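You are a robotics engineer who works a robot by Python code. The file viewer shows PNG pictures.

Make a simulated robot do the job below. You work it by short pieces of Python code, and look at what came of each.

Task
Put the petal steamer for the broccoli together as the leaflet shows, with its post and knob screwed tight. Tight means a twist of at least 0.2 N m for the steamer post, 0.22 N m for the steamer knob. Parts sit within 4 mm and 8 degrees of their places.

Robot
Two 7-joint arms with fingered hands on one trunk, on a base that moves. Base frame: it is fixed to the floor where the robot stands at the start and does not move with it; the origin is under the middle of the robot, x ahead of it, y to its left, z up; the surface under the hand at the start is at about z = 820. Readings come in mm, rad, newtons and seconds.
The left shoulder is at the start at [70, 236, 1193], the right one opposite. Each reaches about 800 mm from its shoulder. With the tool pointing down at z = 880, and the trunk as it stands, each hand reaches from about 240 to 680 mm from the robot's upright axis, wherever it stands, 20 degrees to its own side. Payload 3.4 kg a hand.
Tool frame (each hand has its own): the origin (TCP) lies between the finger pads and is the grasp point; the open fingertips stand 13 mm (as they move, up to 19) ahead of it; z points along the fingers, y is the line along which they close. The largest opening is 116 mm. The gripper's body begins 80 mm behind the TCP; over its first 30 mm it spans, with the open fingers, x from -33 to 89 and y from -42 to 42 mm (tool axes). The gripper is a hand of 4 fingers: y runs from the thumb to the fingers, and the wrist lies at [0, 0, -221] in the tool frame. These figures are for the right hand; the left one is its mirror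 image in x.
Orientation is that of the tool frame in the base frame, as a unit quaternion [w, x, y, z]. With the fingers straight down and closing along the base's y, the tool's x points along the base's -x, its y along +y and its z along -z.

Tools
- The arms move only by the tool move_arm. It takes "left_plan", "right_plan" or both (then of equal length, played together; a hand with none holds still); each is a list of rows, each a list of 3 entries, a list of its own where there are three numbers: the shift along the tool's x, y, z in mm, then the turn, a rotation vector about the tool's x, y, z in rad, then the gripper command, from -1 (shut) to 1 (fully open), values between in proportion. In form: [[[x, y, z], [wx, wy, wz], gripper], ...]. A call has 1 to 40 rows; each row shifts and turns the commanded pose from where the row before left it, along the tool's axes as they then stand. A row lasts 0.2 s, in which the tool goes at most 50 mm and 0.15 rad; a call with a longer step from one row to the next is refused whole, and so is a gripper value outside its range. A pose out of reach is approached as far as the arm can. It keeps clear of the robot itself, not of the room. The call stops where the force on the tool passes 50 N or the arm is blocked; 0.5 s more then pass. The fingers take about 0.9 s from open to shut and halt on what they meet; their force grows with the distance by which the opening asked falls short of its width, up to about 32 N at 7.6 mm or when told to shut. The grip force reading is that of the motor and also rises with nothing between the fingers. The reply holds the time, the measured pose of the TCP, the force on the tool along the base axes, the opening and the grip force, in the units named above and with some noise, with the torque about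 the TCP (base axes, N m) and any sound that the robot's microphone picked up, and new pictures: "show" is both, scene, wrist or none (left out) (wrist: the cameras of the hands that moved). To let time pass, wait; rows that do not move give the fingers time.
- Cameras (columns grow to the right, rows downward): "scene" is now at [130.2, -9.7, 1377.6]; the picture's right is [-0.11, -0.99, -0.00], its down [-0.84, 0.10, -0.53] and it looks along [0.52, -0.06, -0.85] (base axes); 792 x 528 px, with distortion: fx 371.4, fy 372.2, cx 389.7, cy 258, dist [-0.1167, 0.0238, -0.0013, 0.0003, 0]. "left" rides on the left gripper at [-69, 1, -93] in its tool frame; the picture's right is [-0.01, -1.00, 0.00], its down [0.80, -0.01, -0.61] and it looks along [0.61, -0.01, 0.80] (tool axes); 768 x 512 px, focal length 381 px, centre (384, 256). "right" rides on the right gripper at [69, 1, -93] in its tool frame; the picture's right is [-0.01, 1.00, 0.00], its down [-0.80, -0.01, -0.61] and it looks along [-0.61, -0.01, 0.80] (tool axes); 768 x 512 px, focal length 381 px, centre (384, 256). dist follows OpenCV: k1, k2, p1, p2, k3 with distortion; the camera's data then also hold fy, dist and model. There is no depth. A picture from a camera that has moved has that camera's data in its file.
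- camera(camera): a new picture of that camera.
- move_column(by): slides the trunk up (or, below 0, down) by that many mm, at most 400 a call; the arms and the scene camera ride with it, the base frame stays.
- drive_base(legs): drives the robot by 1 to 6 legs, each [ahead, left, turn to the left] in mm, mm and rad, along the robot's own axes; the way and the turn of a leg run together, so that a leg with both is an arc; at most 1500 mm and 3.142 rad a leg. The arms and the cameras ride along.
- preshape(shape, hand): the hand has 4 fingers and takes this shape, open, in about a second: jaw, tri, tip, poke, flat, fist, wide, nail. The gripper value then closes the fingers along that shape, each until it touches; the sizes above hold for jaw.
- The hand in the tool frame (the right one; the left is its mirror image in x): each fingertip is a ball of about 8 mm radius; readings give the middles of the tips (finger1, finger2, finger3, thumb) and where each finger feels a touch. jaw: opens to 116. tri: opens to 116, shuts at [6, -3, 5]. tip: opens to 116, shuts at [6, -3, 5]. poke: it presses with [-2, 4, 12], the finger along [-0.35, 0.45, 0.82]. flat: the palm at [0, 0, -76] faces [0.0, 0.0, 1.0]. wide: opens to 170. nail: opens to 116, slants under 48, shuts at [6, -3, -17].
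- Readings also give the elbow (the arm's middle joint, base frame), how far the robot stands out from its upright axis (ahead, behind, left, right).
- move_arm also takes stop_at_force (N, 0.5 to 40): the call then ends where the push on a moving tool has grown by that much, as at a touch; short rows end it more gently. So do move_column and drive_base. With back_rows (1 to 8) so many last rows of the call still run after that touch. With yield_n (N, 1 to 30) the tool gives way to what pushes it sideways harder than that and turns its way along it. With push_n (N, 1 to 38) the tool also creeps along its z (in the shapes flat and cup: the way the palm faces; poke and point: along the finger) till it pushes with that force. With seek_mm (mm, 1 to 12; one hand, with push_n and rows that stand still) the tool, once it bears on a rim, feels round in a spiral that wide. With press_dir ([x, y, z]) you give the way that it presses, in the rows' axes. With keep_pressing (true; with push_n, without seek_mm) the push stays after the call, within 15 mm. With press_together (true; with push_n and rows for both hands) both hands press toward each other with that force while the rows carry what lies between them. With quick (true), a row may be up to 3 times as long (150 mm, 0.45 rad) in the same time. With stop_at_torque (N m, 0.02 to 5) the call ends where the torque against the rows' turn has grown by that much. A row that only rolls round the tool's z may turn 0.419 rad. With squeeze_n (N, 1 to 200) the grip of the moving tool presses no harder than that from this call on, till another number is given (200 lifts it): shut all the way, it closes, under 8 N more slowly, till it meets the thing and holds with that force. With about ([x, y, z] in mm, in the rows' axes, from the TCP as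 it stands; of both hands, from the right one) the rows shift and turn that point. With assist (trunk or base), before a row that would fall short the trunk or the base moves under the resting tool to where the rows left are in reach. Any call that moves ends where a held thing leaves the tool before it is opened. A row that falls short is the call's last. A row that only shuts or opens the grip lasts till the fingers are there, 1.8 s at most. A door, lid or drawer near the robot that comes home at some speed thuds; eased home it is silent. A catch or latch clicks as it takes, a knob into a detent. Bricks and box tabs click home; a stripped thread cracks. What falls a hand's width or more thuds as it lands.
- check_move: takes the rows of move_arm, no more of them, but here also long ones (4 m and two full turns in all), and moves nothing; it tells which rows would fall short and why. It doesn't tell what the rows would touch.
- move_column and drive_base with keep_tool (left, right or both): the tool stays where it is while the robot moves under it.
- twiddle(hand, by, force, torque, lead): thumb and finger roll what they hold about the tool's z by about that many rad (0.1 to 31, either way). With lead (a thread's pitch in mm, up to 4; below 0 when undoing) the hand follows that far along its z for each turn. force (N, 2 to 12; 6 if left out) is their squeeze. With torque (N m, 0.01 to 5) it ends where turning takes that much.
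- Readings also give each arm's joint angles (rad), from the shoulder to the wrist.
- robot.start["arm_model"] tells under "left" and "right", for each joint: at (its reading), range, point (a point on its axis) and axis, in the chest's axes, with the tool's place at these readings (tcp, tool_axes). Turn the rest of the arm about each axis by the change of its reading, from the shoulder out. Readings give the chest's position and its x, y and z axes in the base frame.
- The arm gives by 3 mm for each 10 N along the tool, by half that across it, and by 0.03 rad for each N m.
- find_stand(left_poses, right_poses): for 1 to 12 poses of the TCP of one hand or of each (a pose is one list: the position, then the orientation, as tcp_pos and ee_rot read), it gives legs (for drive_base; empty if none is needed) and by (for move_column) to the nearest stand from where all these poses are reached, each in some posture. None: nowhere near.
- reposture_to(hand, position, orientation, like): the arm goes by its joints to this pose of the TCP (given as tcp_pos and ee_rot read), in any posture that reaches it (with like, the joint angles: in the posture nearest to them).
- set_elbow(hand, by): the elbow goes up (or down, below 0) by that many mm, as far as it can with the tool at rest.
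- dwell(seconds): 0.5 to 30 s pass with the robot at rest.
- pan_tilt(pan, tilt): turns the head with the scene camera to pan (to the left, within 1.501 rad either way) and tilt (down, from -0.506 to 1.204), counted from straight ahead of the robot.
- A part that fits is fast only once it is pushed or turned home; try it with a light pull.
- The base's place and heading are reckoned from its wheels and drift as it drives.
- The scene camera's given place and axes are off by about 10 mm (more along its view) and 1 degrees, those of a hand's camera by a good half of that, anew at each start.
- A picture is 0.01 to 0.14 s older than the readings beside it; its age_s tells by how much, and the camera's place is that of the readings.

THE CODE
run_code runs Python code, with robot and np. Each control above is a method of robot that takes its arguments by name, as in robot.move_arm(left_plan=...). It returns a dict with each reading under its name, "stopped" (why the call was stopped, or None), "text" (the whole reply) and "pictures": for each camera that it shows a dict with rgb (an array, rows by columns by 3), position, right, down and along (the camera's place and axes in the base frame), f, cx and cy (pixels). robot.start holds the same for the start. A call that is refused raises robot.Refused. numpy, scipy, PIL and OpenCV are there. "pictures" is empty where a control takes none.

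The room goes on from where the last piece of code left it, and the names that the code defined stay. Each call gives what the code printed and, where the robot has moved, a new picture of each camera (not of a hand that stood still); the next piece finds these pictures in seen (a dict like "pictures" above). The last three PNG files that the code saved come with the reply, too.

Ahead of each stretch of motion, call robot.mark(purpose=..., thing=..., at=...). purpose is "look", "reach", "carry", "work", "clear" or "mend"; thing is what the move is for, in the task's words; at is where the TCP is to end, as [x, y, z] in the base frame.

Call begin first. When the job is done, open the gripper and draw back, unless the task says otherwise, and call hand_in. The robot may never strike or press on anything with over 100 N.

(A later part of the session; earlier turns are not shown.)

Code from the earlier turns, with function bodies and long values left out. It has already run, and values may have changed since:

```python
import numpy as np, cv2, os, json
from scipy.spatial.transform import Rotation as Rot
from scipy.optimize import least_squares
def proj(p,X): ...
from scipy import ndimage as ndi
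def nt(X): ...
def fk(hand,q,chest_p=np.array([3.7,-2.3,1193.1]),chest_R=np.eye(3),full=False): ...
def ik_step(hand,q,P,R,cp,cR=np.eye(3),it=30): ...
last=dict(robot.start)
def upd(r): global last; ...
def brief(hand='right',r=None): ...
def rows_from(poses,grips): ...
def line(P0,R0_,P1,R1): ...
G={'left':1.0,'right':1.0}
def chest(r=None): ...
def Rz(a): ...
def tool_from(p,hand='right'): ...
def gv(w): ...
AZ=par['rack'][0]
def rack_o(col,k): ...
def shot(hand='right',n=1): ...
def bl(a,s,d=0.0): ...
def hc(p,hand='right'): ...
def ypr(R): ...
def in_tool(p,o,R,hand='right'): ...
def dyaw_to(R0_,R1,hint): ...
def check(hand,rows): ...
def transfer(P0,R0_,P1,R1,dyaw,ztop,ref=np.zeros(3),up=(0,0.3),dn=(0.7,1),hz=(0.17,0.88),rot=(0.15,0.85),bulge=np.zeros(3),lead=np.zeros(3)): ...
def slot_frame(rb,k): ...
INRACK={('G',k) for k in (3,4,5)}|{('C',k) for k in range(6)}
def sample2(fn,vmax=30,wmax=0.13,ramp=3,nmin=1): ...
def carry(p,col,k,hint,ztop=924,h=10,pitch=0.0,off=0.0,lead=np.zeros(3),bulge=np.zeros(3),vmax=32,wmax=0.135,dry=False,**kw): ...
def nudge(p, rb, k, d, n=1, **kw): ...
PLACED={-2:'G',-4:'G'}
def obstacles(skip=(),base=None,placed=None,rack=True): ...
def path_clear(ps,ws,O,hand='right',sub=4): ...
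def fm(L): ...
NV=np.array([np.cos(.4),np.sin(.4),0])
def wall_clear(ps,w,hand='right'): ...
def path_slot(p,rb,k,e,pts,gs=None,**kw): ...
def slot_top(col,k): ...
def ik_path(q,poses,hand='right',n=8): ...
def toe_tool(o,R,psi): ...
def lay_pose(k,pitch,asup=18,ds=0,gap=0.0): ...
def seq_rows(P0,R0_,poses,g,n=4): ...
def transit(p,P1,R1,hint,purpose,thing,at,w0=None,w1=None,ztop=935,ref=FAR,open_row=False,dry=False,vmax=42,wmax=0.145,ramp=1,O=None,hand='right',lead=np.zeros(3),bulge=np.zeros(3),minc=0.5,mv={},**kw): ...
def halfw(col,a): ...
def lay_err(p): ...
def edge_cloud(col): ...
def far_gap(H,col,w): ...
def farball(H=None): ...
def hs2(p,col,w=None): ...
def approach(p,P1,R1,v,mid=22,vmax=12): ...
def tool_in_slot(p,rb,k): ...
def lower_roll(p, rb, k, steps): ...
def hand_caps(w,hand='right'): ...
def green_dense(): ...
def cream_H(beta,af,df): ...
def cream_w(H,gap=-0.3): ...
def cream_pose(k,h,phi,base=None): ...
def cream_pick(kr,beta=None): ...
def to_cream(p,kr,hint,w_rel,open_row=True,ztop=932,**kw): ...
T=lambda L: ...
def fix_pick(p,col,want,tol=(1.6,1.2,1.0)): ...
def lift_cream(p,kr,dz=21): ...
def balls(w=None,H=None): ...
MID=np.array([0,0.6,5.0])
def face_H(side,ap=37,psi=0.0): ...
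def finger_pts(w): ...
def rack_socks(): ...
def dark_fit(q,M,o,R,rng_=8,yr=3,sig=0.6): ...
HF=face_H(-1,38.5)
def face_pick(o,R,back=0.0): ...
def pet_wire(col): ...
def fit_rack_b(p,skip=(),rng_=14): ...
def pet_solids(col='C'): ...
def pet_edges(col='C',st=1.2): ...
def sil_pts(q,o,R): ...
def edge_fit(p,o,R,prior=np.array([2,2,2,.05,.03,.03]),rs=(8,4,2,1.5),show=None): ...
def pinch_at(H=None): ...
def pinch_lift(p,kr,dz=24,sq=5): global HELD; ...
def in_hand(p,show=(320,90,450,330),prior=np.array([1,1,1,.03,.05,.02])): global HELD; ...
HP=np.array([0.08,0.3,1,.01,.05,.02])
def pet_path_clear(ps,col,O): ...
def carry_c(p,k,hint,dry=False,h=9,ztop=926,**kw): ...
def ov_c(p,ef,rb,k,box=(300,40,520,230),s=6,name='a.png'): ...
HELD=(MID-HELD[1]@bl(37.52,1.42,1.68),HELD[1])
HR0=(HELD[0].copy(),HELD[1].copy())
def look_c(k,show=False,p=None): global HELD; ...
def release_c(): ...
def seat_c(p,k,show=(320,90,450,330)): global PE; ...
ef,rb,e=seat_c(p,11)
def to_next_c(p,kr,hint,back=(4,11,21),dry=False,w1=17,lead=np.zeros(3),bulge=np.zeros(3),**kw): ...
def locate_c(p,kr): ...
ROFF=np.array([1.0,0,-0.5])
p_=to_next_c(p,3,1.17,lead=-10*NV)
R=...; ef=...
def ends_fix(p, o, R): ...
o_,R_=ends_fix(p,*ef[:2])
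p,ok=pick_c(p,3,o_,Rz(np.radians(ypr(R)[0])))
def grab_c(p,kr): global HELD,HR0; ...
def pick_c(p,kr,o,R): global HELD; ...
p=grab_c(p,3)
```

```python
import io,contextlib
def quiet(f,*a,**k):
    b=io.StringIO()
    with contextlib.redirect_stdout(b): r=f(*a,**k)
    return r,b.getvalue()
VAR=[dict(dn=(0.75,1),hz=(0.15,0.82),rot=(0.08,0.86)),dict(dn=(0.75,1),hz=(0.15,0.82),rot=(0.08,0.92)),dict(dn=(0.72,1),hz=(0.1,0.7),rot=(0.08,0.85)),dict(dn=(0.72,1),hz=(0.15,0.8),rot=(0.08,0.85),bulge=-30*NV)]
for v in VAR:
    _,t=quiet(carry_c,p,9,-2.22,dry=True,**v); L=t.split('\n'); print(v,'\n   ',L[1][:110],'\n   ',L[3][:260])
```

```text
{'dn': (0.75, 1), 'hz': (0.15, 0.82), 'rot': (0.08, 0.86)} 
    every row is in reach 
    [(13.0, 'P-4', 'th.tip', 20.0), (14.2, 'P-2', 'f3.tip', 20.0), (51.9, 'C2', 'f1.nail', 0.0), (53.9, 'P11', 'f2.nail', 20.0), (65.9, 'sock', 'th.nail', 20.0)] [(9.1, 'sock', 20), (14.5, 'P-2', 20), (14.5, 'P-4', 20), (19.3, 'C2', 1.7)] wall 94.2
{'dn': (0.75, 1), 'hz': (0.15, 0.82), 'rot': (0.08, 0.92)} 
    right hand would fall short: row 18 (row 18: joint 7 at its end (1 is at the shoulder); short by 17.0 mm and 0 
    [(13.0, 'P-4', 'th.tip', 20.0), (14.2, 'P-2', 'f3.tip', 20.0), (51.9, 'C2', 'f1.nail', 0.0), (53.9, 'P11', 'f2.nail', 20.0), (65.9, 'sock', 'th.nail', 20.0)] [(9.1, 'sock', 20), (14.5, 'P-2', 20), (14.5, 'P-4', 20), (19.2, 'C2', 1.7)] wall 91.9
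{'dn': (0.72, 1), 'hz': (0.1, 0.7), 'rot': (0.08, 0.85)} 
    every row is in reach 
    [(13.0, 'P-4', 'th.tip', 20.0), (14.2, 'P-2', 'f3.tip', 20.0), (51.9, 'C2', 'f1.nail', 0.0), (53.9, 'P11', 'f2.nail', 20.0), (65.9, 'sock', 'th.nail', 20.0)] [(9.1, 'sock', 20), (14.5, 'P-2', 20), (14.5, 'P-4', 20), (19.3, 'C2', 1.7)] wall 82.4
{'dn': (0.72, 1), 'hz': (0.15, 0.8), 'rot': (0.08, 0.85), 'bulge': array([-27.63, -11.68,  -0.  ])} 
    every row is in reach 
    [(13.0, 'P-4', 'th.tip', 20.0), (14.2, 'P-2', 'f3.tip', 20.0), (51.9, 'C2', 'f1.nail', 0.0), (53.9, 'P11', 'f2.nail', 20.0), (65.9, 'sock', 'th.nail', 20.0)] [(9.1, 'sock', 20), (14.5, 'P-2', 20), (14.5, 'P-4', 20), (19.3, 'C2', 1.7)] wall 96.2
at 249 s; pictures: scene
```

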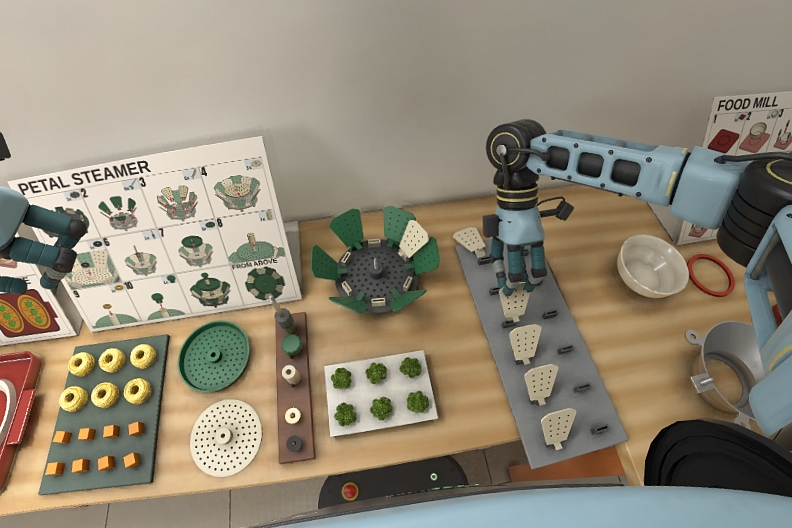

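```python
ps,_=quiet(carry,p,'C',9,-2.22,dry=True,vmax=40,wmax=0.145,ztop=926,h=9,pitch=np.radians(-3),off=0.5,**VAR[2])
cp,cR=chest(); q_=np.array(last['right_joint angles']); zs=[]
for P,R in ps:
    q_,err=ik_step('right',q_,P,R,cp,cR); pts=fk('right',q_,cp,cR,True)[2]; zs.append(nt(pts[3]).round())
print(q_.round(2),zs[::4],zs[-1])
if min(z[2] for z in zs)>1020:
    p_=carry_c(p,9,-2.22,**VAR[2])
    if p_ is not None: p=p_; p,ef,rb,e,a=look_c(9,p=p,show=True); print(last['right_elbow'])
```

```text
[ 0.33  0.9  -0.7   2.15 -2.19  1.09  2.99] [array([ 346., -654., 1202.]), array([ 340., -667., 1228.]), array([ 328., -678., 1223.]), array([ 301., -700., 1225.]), array([ 281., -714., 1233.]), array([ 223., -681., 1096.])] [ 223. -681. 1096.]
20 rows
every row is in reach
right fingertips at the last pose, as now bent (base frame): [[595.0, -119.0, 935.0], [632.0, -126.0, 935.0], [630.0, -139.0, 928.0], [594.0, -131.0, 928.0]]
[(13.0, 'P-4', 'th.tip', 20.0), (14.2, 'P-2', 'f3.tip', 20.0), (51.9, 'C2', 'f1.nail', 0.0), (53.9, 'P11', 'f2.nail', 20.0), (65.9, 'sock', 'th.nail', 20.0)] [(9.1, 'sock', 20), (14.5, 'P-2', 20), (14.5, 'P-4', 20), (19.3, 'C2', 1.7)] wall 82.4
t 253.9 stop None P [612.5, -132.7, 935.7] F [0.1, -0.1, 0.7] T [-0.03, 0.01, 0.01] open 0.0 gf 5.1
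   q [0.251, 0.829, -0.592, 2.152, -2.204, 1.168, 2.937] chest [168.7, -190.0, 1260.3] ['right_touch: [[19.7, 2.6, 3.9], [-18.4, 1.1, 5.2], [-19.1, -2.0, 3.8], [17.5, 0.1, 4.8]]']
in hand: pinch [37.83 -0.25  2.36] rot [-1.7  -1.76 -0.5 ] tip [  1.29 -10.55  74.75] ypr [-100.2    -3.87   -0.34] (51, 0.16478746303081665)
   tip-slot [-0.85  1.56  9.88] ypr [ 2.18 -3.95 -0.1 ] 30
[462.3, -531.7, 1077.8]
at 254 s; pictures: scene, right, a.png
```

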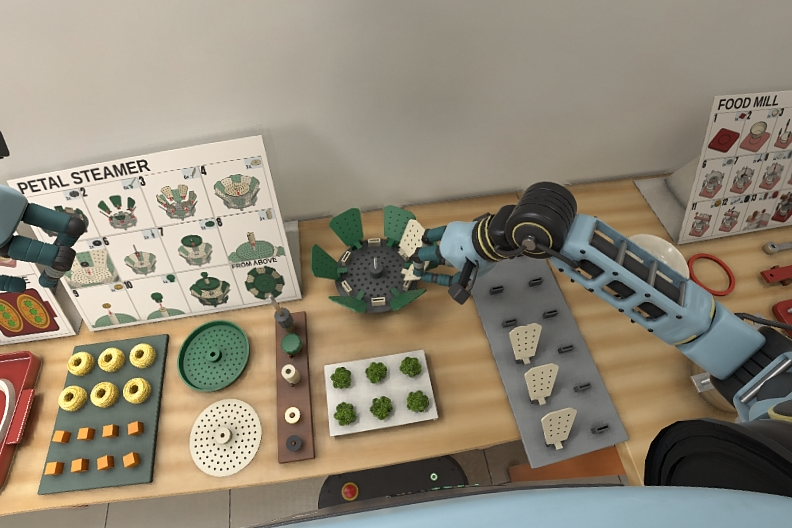

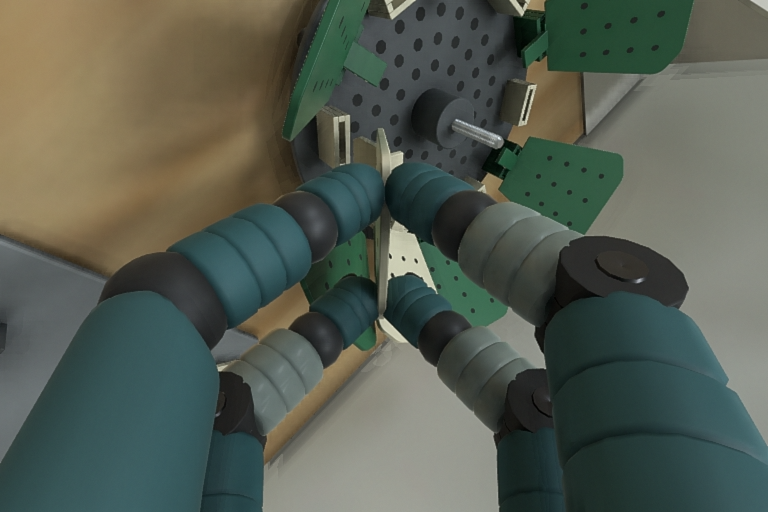

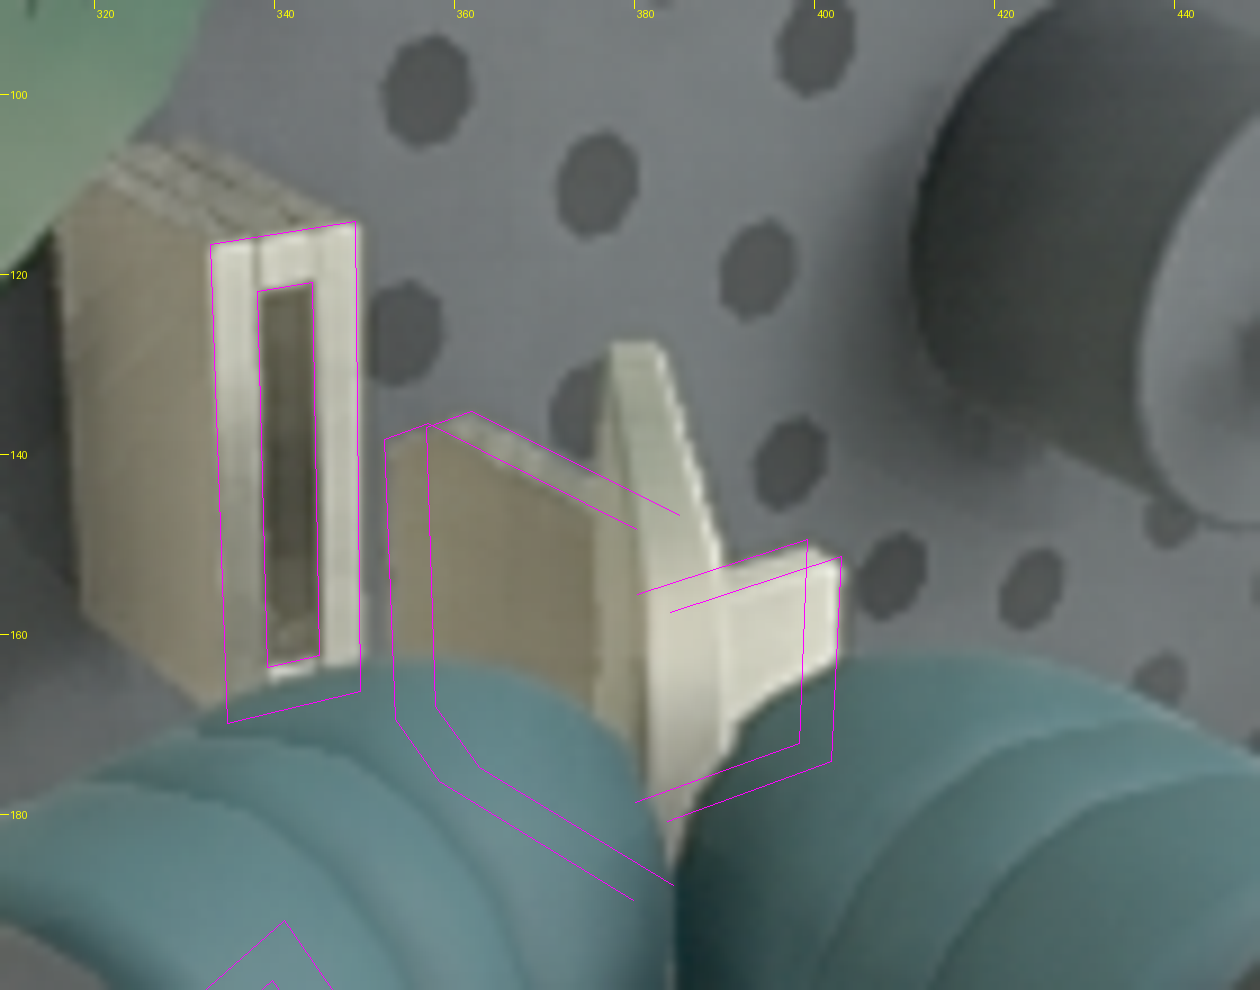

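```python
def enter_c(k,p,rb,e,depth=4.2):
    for i in range(3):
        d=np.array([0.8,0,2.2])-e
        if i: d=d*0.75
        nudge(p,rb,k,d,n=max(1,int(np.ceil(np.linalg.norm(d)/5)))); p,ef,rb,e,a=look_c(k)
        if -0.4<e[0]<2.2 and abs(e[1])<1.5 and e[2]>0.8: break
    else: return p,ef,rb,e,a
    path_slot(p,rb,k,e,[(0.4,e[1]*.3,0.6),(0,e[1]*.3,-0.8),(0,e[1]*.3,-0.4-depth/2),(0,e[1]*.3,-depth)]); brief()
    return look_c(k,show=True)
p,ef,rb,e,a=enter_c(9,p,rb,e); print(rb[0])
```

```text
in hand: pinch [37.82 -0.37  2.37] rot [-1.55 -1.71 -0.69] tip [  0.89 -10.5   74.75] ypr [-100.38   -3.91   -0.19] (51, 0.16791724992970336)
   tip-slot [0.53 0.25 2.28] ypr [ 1.93 -3.96  0.1 ] 29
t 255.9 stop None P [609.1, -132.8, 920.9] F [-1.6, 0.2, -0.9] T [0.0, 0.0, 0.01] open 0.0 gf 4.7
   q [0.223, 0.826, -0.602, 2.136, -2.232, 1.136, 2.934] chest [168.6, -189.9, 1260.3] ['right_touch: [[19.3, 2.0, 3.1], [-17.9, 1.4, 3.5], [-19.0, -1.1, 3.7], [17.8, -0.1, 4.1]]']
in hand: pinch [37.85  0.97  1.88] rot [-0.71 -0.96 -1.14] tip [  1.06 -10.05  74.92] ypr [-101.32   -3.24    0.73] (65, 0.318534695654494)
   tip-slot [ 0.26  0.4  -3.99] ypr [ 1.01 -3.25  0.92] 28
[630.76 -37.34 840.3 ]
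at 256 s; pictures: scene, right, a.png
```

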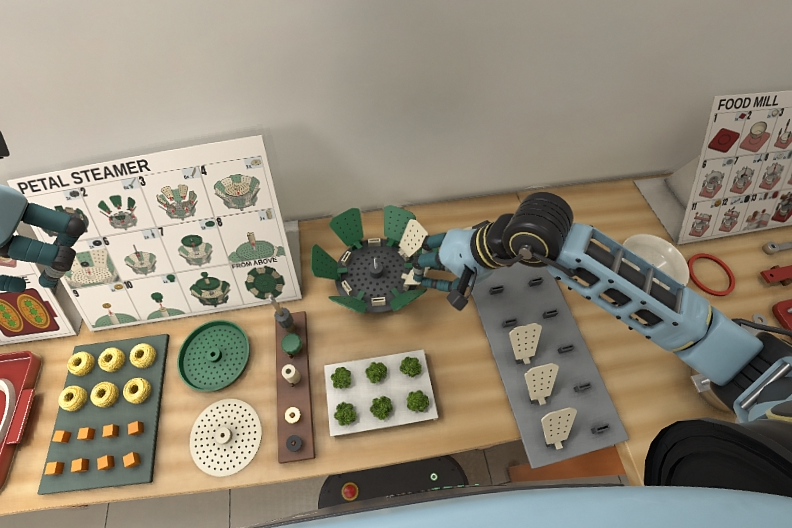

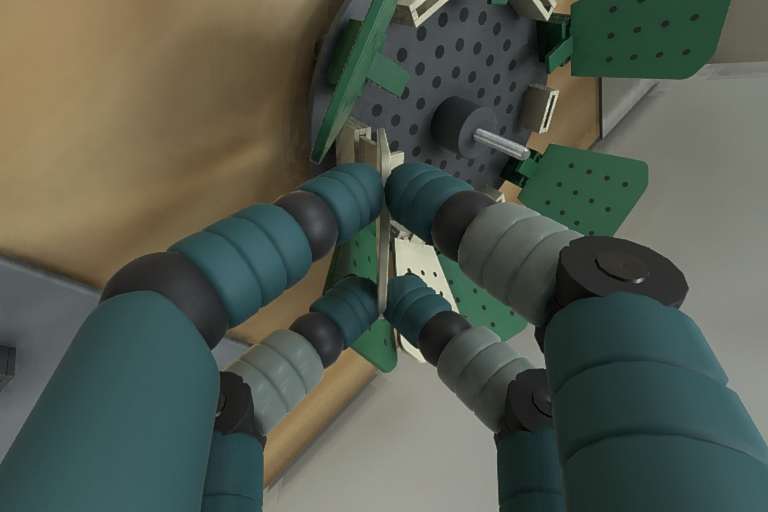

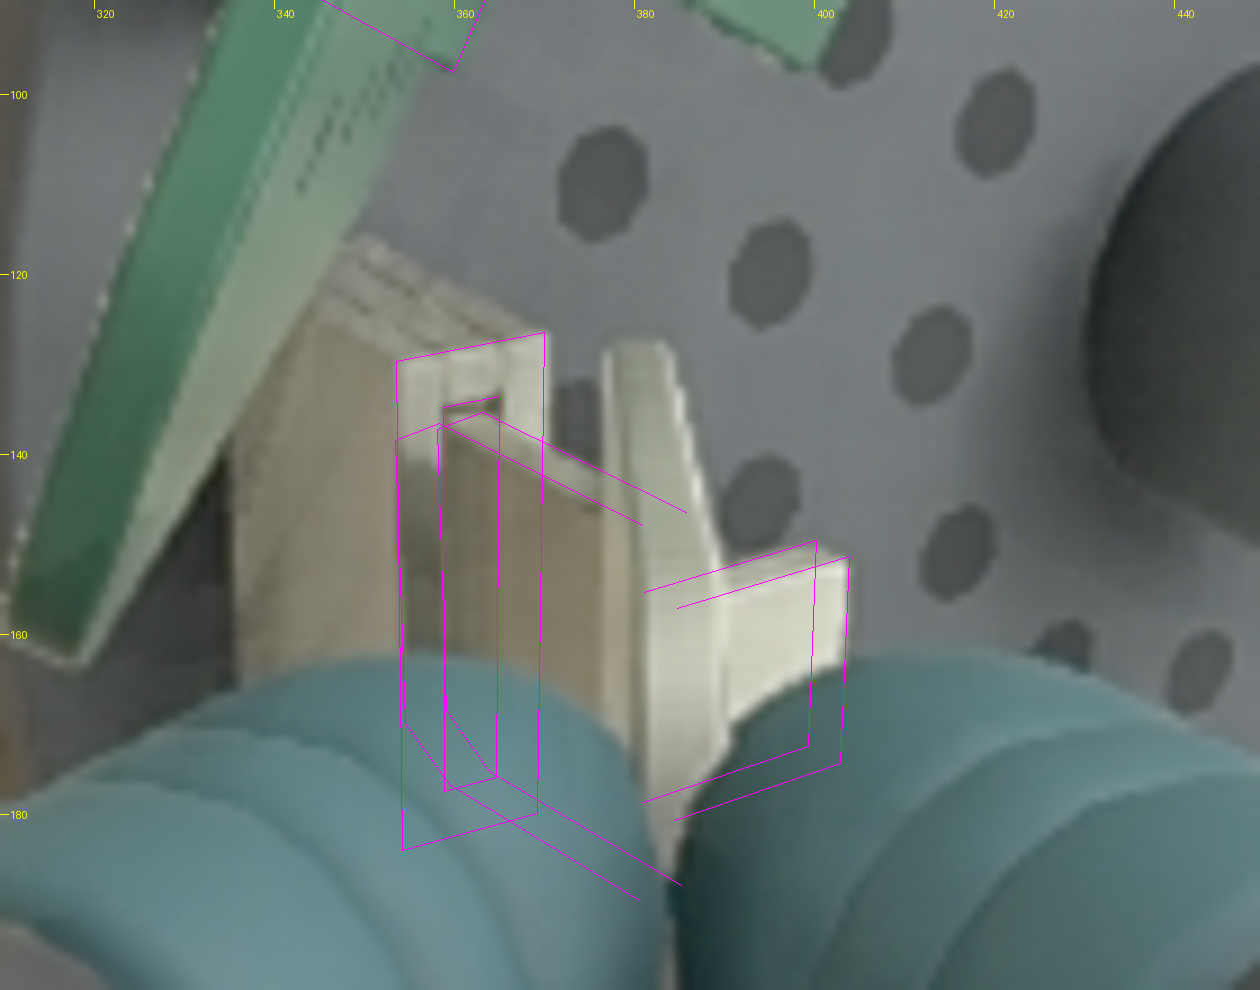

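```python
def home_c(k,p,rb,e,depth=7.0):
    so,sR=slot_frame(rb,k); P0,R0_=tool_from(p); v=R0_.T@(sR@np.array([-0.4,-e[1]*.5,-depth-e[2]]))
    robot.mark(purpose="work",thing="cream petal",at=(P0+R0_@v).round(1).tolist()); G['right']=gv(12.5)
    upd(robot.move_arm(right_plan=[[v.tolist(),[0,0,0],-1.0],[[0,0,0],[0,0,0],-1.0],[[0,1.2,-0.8],[0,0,0],gv(5.5)],[[0,1.0,-3.5],[0,0,0],gv(9)],[[0,0.3,-3.5],[0,0,0],gv(12.5)]])); brief(); shot(); p=shot(n=3)
    return (p,)+seat_c(p,k)
p,ef,rb,e=home_c(9,p,rb,e)
```

```text
t 257.4 stop None P [609.7, -134.5, 924.8] F [0.3, 0.7, 0.2] T [0.0, 0.02, 0.01] open 12.1 gf 0.0
   q [0.22, 0.833, -0.593, 2.149, -2.229, 1.143, 2.939] chest [168.8, -189.8, 1260.3] []
seat [ -3.5    1.61 -19.73] [-2.1  -1.52  0.11] (50, 0.13062027581262747) [630.32 -37.25 842.42] [-12.28   0.28  -0.05]
at 257 s; pictures: scene, right, a.png
```

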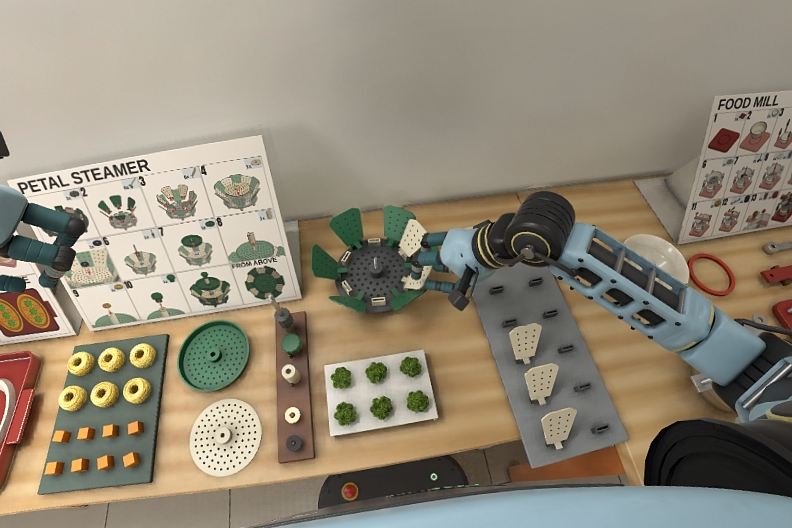

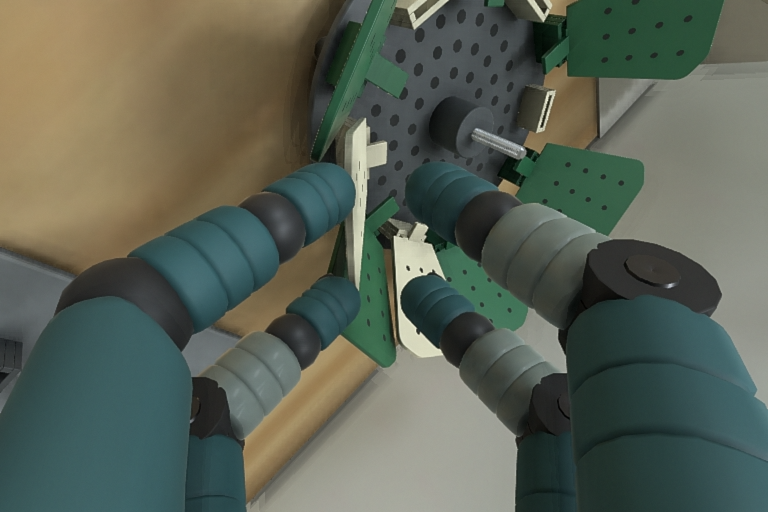

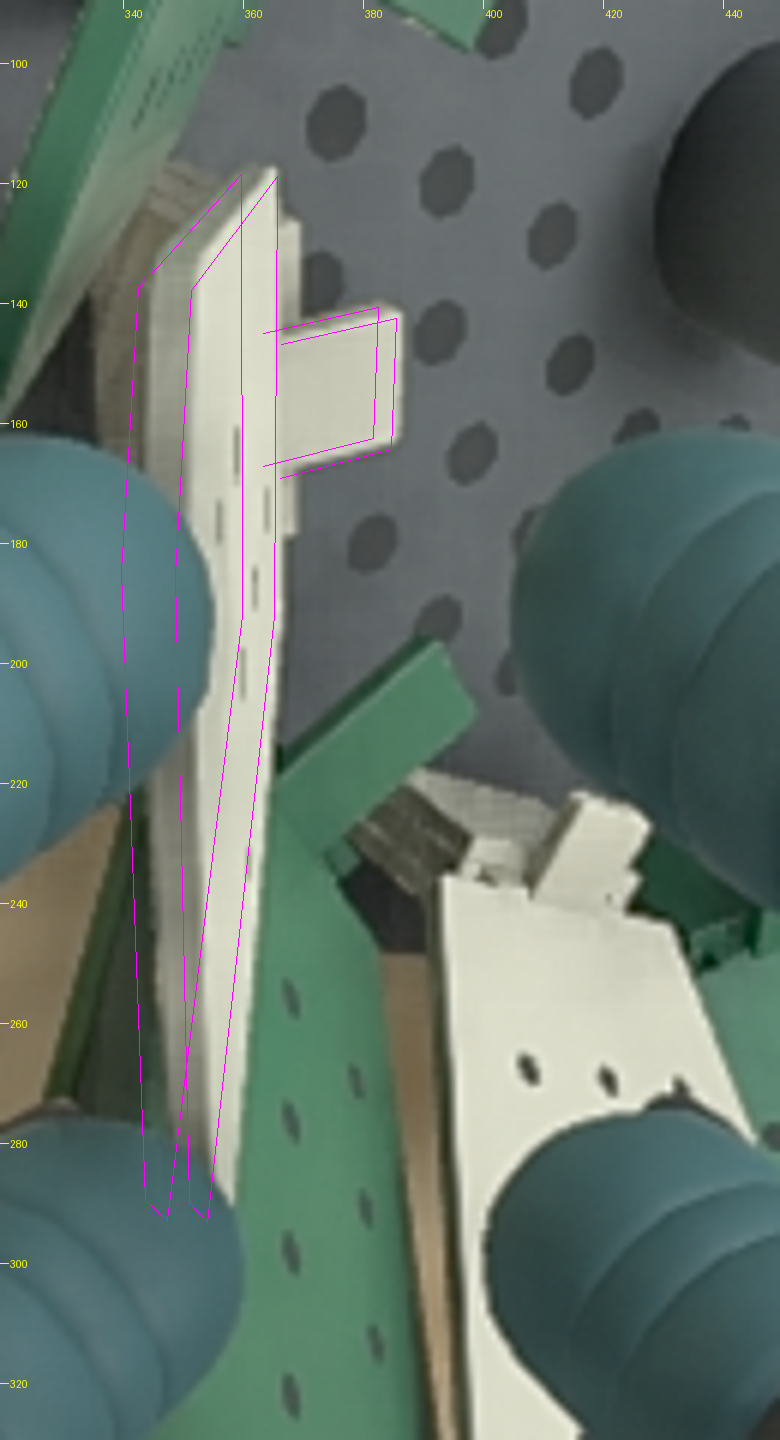

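```python
PLACED[9]='C'; BASE=[np.r_[rb[0][:2],842.6],np.radians(ypr(rb[1])[0])]
def fetch_c(p,kr,hint,**kw):
    p_=to_next_c(p,kr,hint,**kw)
    if p_ is None: return p,False
    p=p_; o,R=locate_c(p,kr); ef=edge_fit(p,o,R,prior=np.array([.7,2,3,.005,.01,.01]),rs=(12,5,2,1.5)); o_,R_=ends_fix(p,*ef[:2]); o_=(o_+ef[0])/2
    print('petal',o_-rack_o('C',kr),ypr(ef[1]),ef[2:],pinch_at(in_tool(p,o_,R_)))
    if ef[2]<50 or np.linalg.norm(o_-rack_o('C',kr))>7: return p,False
    return pick_c(p,kr,o_,Rz(np.radians(ypr(R)[0])))
p,ok=fetch_c(p,2,2.22)
if ok:
    for v in (dict(dn=(0.8,1),hz=(0.12,0.85),rot=(0.07,0.83)),dict(dn=(0.8,1),hz=(0.12,0.7),rot=(0.07,0.83))):
        _,t=quiet(carry_c,p,7,3.02,dry=True,**v); L=t.split('\n'); print(v,'\n   ',L[0],L[1][:110],'\n   ',L[3][:300])
```

```text
20 rows [(11.3, 'C2', 'f3.tip', 17.0), (21.2, 'P9', 'f3.nail', 0.0), (22.0, 'P-2', 'f3.nail', 0.0), (22.6, 'P-4', 'th.nail', 0.0), (55.6, 'C1', 'f1.nail', 17.0)] wall 140.0
t 262.9 stop None P [568.1, -300.5, 911.4] F [0.6, -0.3, -0.1] T [0.02, -0.01, -0.01] open 16.2 gf 0.0
   q [0.965, 0.946, -1.323, 1.737, -1.55, 1.82, 0.759] chest [169.2, -189.9, 1260.7] []
rack [ 2.36 -1.82 -1.11] (13, np.float64(0.07539462804932456))
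   ends fix [-1.    0.24]
petal [ 2.29 -2.14 -0.62] [23.93 -0.26  0.25] (105, 0.2532360570148716) [58.22  2.13 -1.46]
t 264.1 stop None P [558.2, -307.5, 894.5] F [0.4, -0.7, 0.3] T [0.0, 0.01, 0.01] open 16.2 gf 0.1
   q [0.932, 0.962, -1.342, 1.758, -1.576, 1.784, 0.763] chest [169.1, -190.0, 1260.8] []
   ends fix [-0.58  0.19]
pinch a,s,d [38.58 -0.09 -2.19]
t 266.6 stop None P [557.9, -307.9, 921.5] F [0.0, 0.3, -0.1] T [0.0, -0.01, 0.01] open 0.0 gf 5.3
   q [0.962, 0.983, -1.316, 1.803, -1.532, 1.833, 0.794] chest [169.2, -190.0, 1260.7] ['right_touch: [[19.1, 1.4, 4.9], [-18.1, 0.9, 3.4], [-18.1, -2.2, 4.9], [18.0, 0.3, 4.8]]']
in hand: pinch [37.85 -0.69  1.69] rot [-1.45 -1.2  -2.67] tip [ -0.69 -10.6   74.87] ypr [21.93 -3.63 -1.55] (77, 0.18188522787790937)
   ends fix [ 0.27 -0.55]
in hand: pinch [37.46 -0.52  1.66] rot [-1.45 -1.18 -2.63] tip [ -0.49 -10.58  74.48] ypr [21.97 -3.61 -1.55] (80, 0.11838284819481726)
{'dn': (0.8, 1), 'hz': (0.12, 0.85), 'rot': (0.07, 0.83)} 
    26 rows every row is in reach 
    [(12.6, 'P6', 'th.tip', 26.0), (13.8, 'P-4', 'f3.tip', 26.0), (51.7, 'C1', 'f2.nail', 0.0), (53.9, 'P9', 'f2.nail', 26.0), (65.6, 'sock', 'th.nail', 26.0)] [(9.1, 'sock', 26), (14.5, 'P-4', 26), (14.5, 'P6', 26), (18.7, 'C1', 1.3)] wall 163.9
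{'dn': (0.8, 1), 'hz': (0.12, 0.7), 'rot': (0.07, 0.83)} 
    26 rows every row is in reach 
    [(12.6, 'P6', 'th.tip', 26.0), (13.8, 'P-4', 'f3.tip', 26.0), (51.7, 'C1', 'f2.nail', 0.0), (53.9, 'P9', 'f2.nail', 26.0), (65.6, 'sock', 'th.nail', 26.0)] [(9.1, 'sock', 26), (14.5, 'P-4', 26), (14.5, 'P6', 26), (18.7, 'C1', 1.3)] wall 161.5
at 267 s; pictures: scene, right, a.png
```

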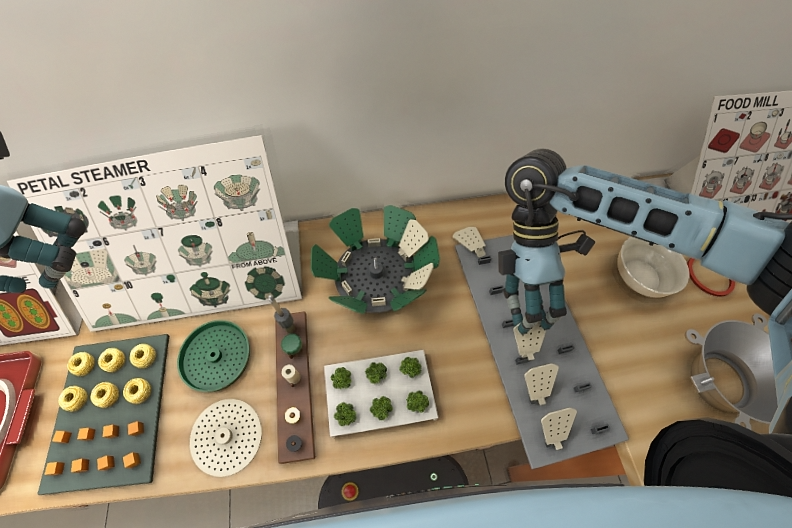

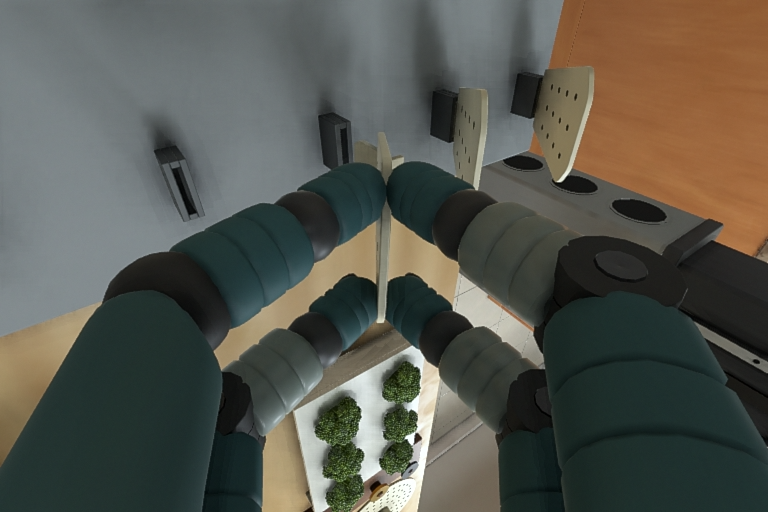

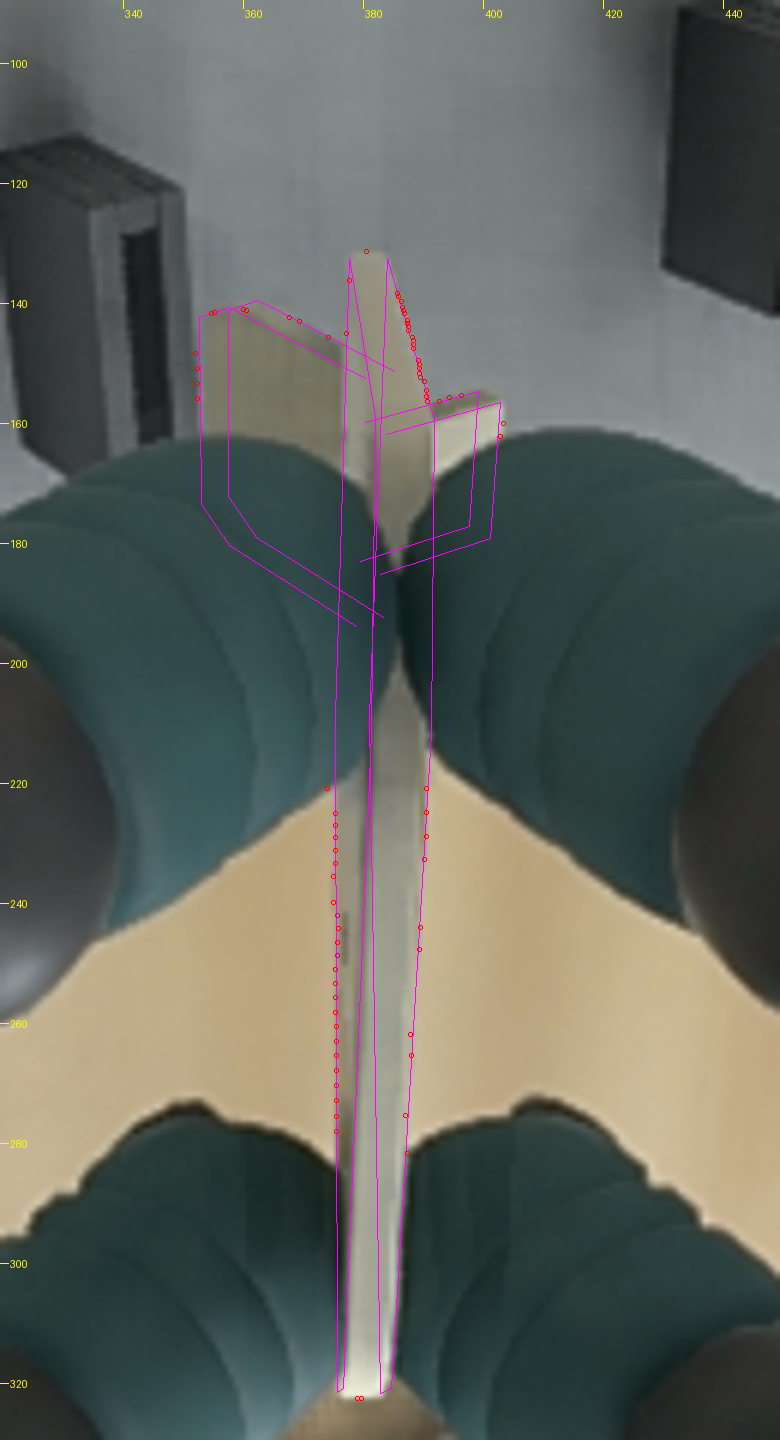

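```python
v=dict(dn=(0.8,1),hz=(0.12,0.85),rot=(0.07,0.83))
ps,_=quiet(carry,p,'C',7,3.02,dry=True,vmax=40,wmax=0.145,ztop=926,h=9,pitch=np.radians(-3),off=0.5,**v)
def elbow_path(ps,hand='right'):
    cp,cR=chest(); q_=np.array(last[hand+'_joint angles']); zs=[]
    for P,R in ps:
        q_,err=ik_step(hand,q_,P,R,cp,cR); zs.append(nt(fk(hand,q_,cp,cR,True)[2][3]).round())
    return q_.round(2),np.array(zs)
q_,zs=elbow_path(ps); print(q_,zs[::5].tolist(),zs[-1])
if zs[:,2].min()>1000:
    p_=carry_c(p,7,3.02,**v)
    if p_ is not None: p=p_; p,ef,rb,e,a=look_c(7,p=p,show=True); print(last['right_elbow'])
```

```text
[ 1.29  0.37 -1.86  2.15 -2.59  1.63 -1.22] [[293.0, -690.0, 1166.0], [340.0, -662.0, 1199.0], [399.0, -580.0, 1224.0], [416.0, -523.0, 1231.0], [411.0, -527.0, 1206.0], [399.0, -554.0, 1184.0]] [ 398. -553. 1179.]
26 rows
every row is in reach
right fingertips at the last pose, as now bent (base frame): [[539.0, -45.0, 936.0], [551.0, -81.0, 937.0], [540.0, -85.0, 928.0], [529.0, -50.0, 928.0]]
[(12.6, 'P6', 'th.tip', 26.0), (13.8, 'P-4', 'f3.tip', 26.0), (51.7, 'C1', 'f2.nail', 0.0), (53.9, 'P9', 'f2.nail', 26.0), (65.6, 'sock', 'th.nail', 26.0)] [(9.1, 'sock', 26), (14.5, 'P-4', 26), (14.5, 'P6', 26), (18.7, 'C1', 1.3)] wall 163.9
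t 272.4 stop None P [537.3, -63.7, 935.7] F [-0.5, -0.7, -0.5] T [0.01, -0.03, 0.02] open 0.0 gf 5.0
   q [1.777, 0.134, -2.213, 2.161, -2.295, 1.321, -0.86] chest [167.6, -188.5, 1260.4] ['right_touch: [[18.8, 2.2, 5.4], [-17.8, 0.3, 5.2], [-18.8, -1.5, 3.7], [17.7, -0.3, 5.1]]']
in hand: pinch [37.45 -0.51  1.62] rot [-1.64 -0.87 -2.52] tip [ -0.22 -10.24  74.53] ypr [-162.02   -2.95   -0.18] (44, 0.15412803040033654)
   tip-slot [ 0.24 -0.32  9.98] ypr [ 0.27 -2.95  0.17] 29
[577.1, -292.9, 1296.2]
at 272 s; pictures: scene, right, a.png
```

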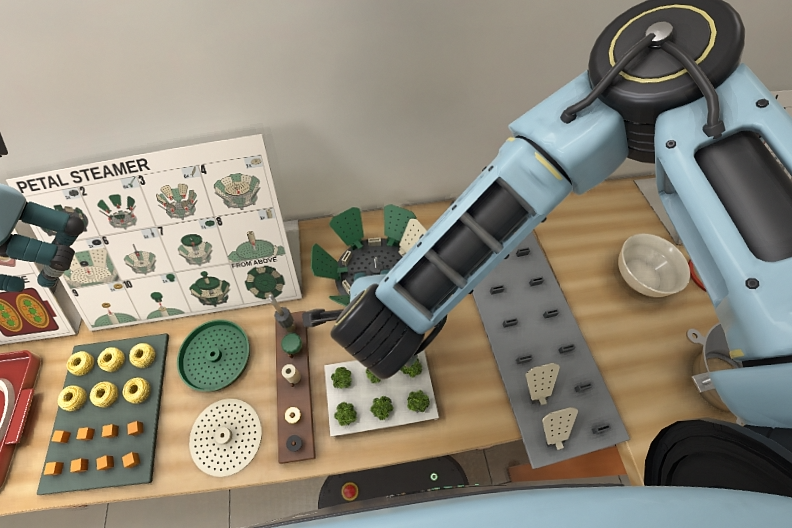

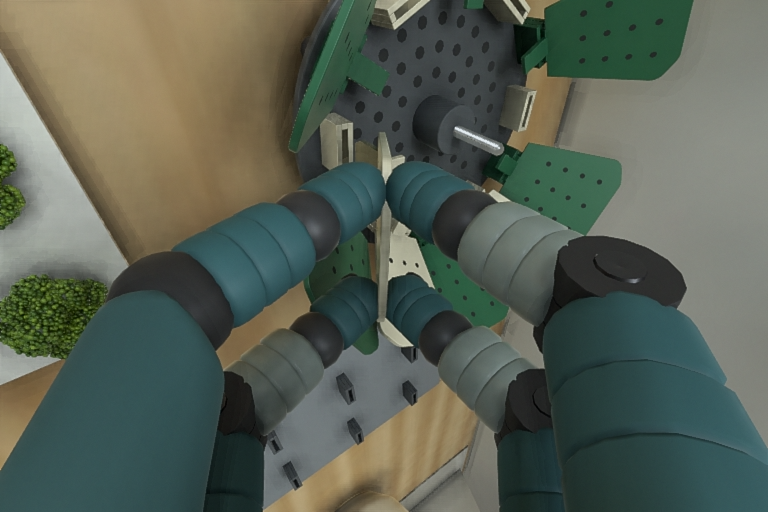

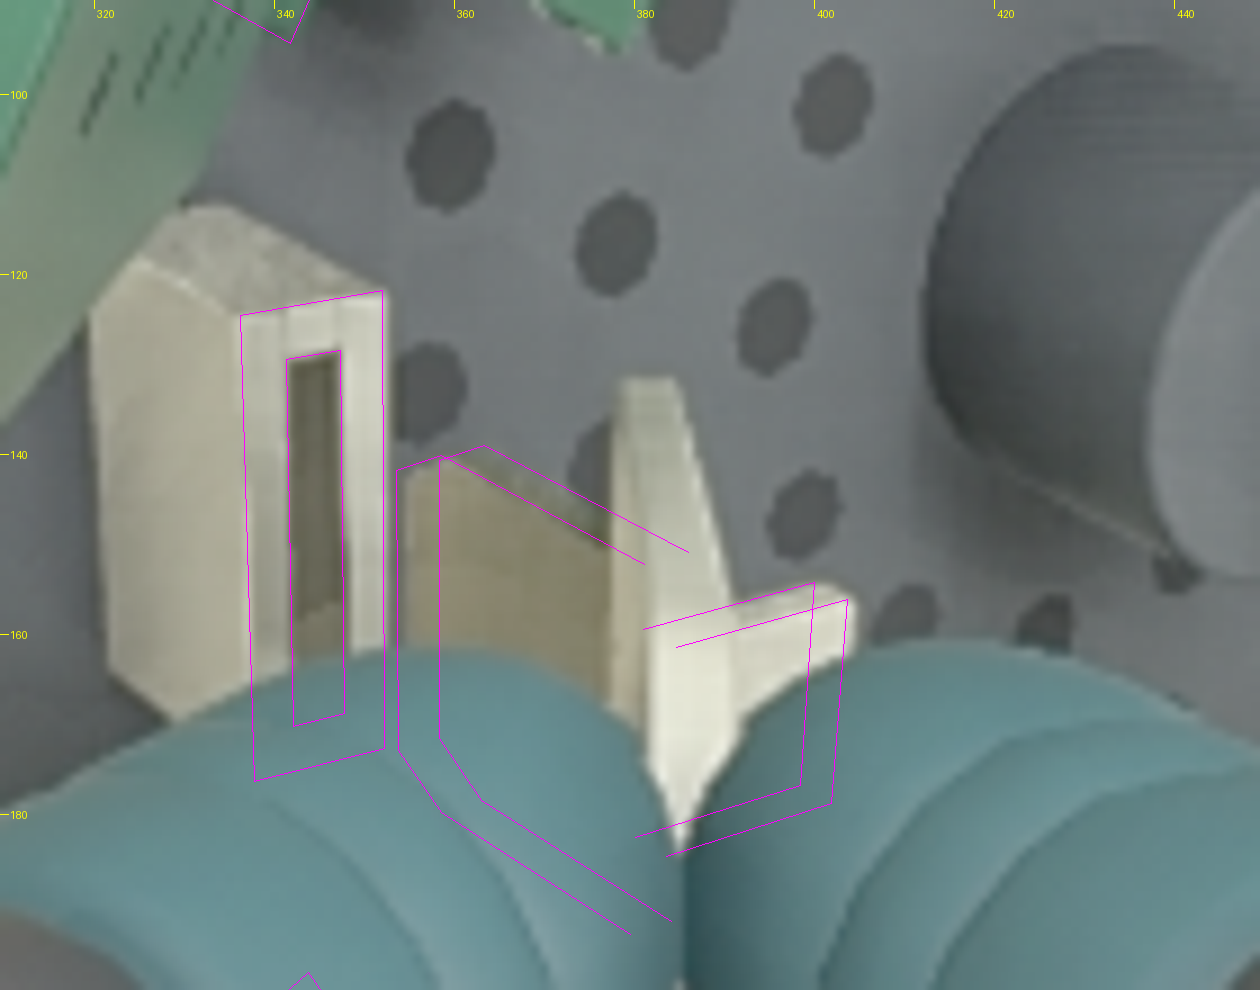

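```python
def enter_c(k,p,rb,e,depth=4.2,bias=0.0):
    for i in range(3):
        d=np.array([0.8+bias,0,2.2])-e
        if i: d=d*0.75
        nudge(p,rb,k,d,n=max(1,int(np.ceil(np.linalg.norm(d)/5)))); p,ef,rb,e,a=look_c(k)
        if -0.4<e[0]-bias<2.2 and abs(e[1])<1.5 and e[2]>0.8: break
    else: return p,ef,rb,e,a
    path_slot(p,rb,k,e,[(0.4+bias,e[1]*.3,0.6),(bias,e[1]*.3,-0.8),(bias/2,e[1]*.3,-0.4-depth/2),(bias/2,e[1]*.3,-depth)]); brief()
    return look_c(k,show=True)
p,ef,rb,e,a=enter_c(7,p,rb,e,bias=0.5); print(rb[0])
```

```text
in hand: pinch [37.44 -0.51  1.77] rot [-1.4  -1.01 -2.41] tip [ -0.41 -10.27  74.49] ypr [-161.95   -3.06    0.05] (34, 0.1754753834205779)
   tip-slot [1.51 0.48 1.42] ypr [ 0.33 -3.06  0.27] 28
t 274.5 stop None P [536.0, -65.5, 920.6] F [-0.4, -0.2, -0.5] T [-0.01, -0.01, 0.0] open 0.0 gf 5.4
   q [1.744, 0.117, -2.241, 2.136, -2.33, 1.312, -0.841] chest [167.7, -188.4, 1260.4] ['right_touch: [[18.5, 3.3, 4.8], [-18.1, 1.1, 4.8], [-19.0, -2.5, 3.3], [17.8, -0.2, 4.6]]']
in hand: pinch [37.43 -0.52  1.78] rot [-1.49 -0.85 -2.37] tip [ -0.32 -10.06  74.51] ypr [-161.8    -2.85    0.05] (60, 0.08543835348203661)
   tip-slot [ 1.02  0.06 -4.77] ypr [ 0.41 -2.92  0.23] 27
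[630.39 -36.03 841.78]
at 275 s; pictures: scene, right, a.png
```

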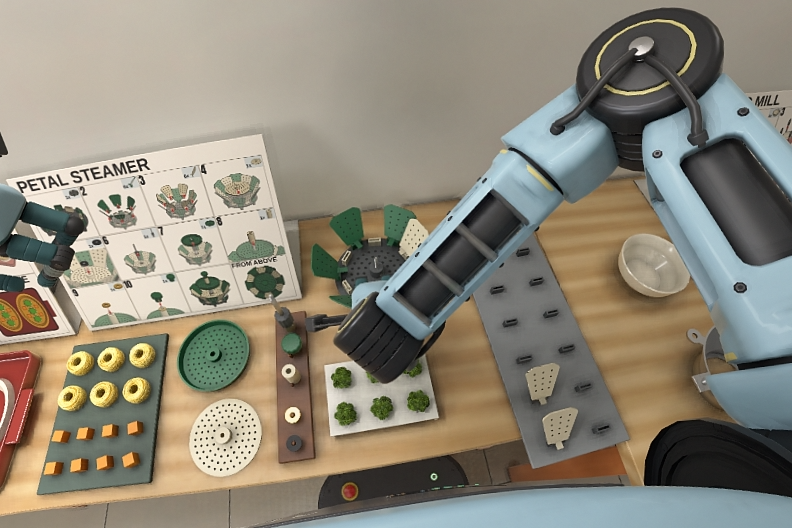

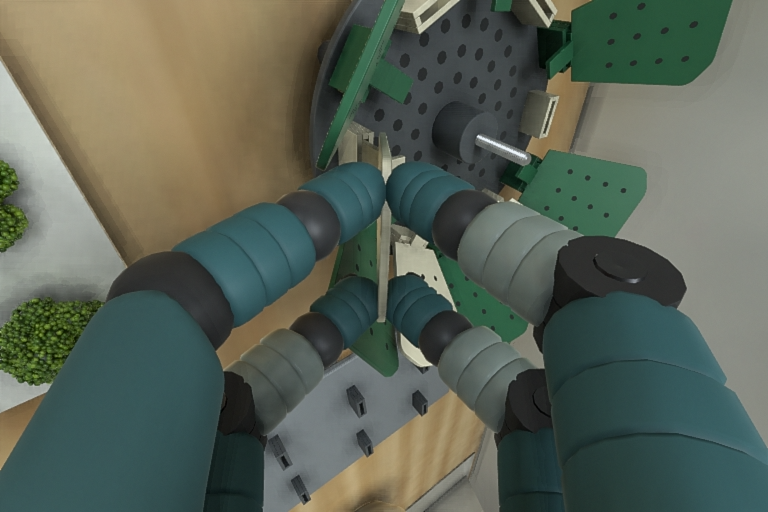

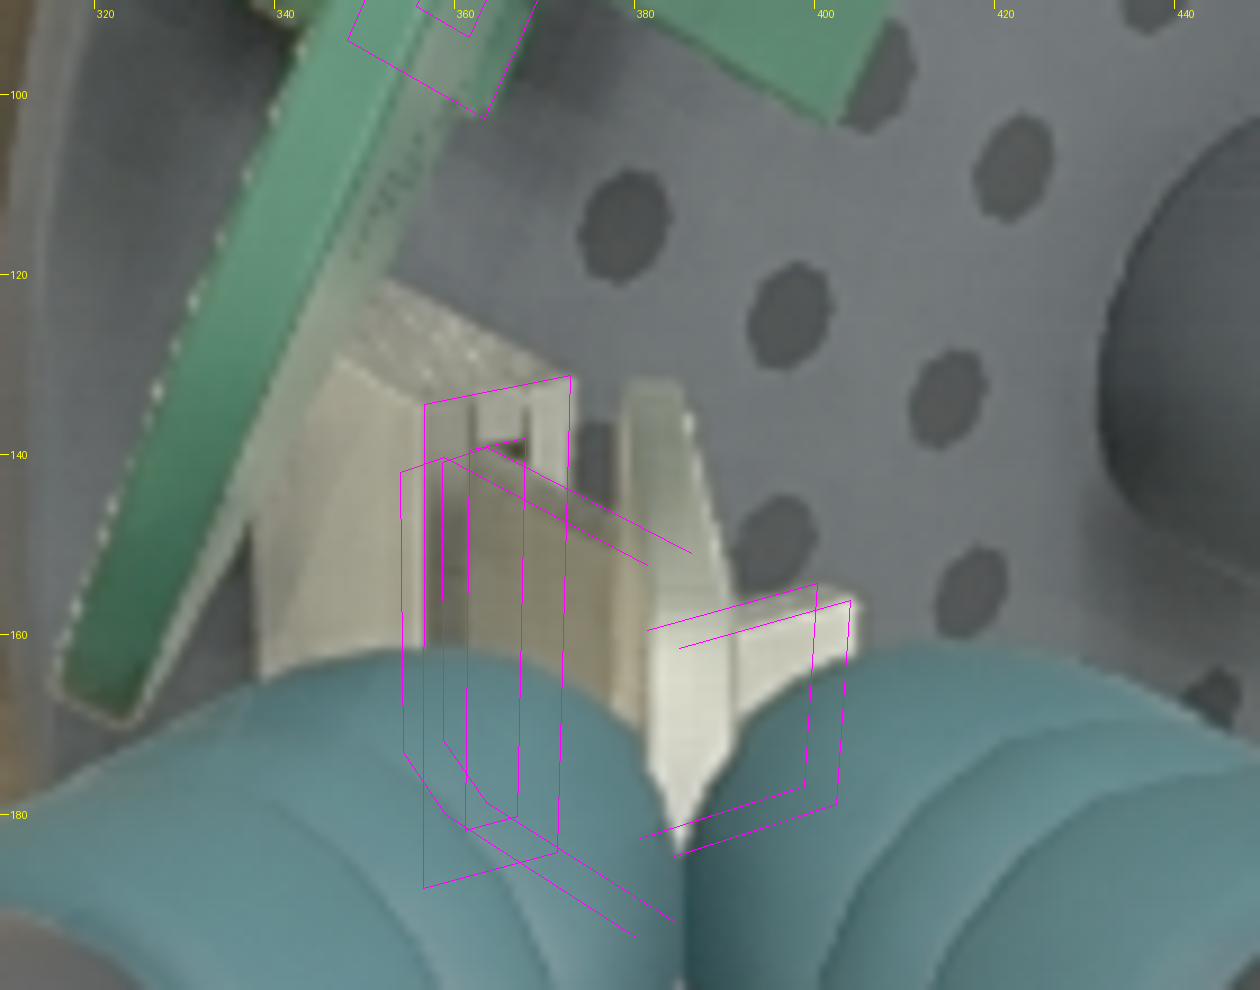

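```python
import inspect
p,ef,rb,e=home_c(7,p,rb,e); print(e,rb)
```

```text
t 276.1 stop None P [534.1, -65.9, 927.0] F [0.1, -0.6, -0.5] T [0.02, 0.04, 0.01] open 13.5 gf 0.1
   q [1.756, 0.122, -2.227, 2.152, -2.314, 1.323, -0.843] chest [167.7, -188.4, 1260.4] []
seat [ 4.62 -3.6  -8.68] [1.31 0.59 0.76] (65, 0.1446063222245103) [630.57 -37.71 842.16] [-12.35   0.1    0.14]
[ 4.62 -3.6  -8.68] (array([630.57, -37.71, 842.16]), array([[ 0.98,  0.21,  0.  ],
       [-0.21,  0.98, -0.  ],
       [-0.  ,  0.  ,  1.  ]]), 27, np.float64(0.047719956760110385))
at 276 s; pictures: scene, right, a.png
```

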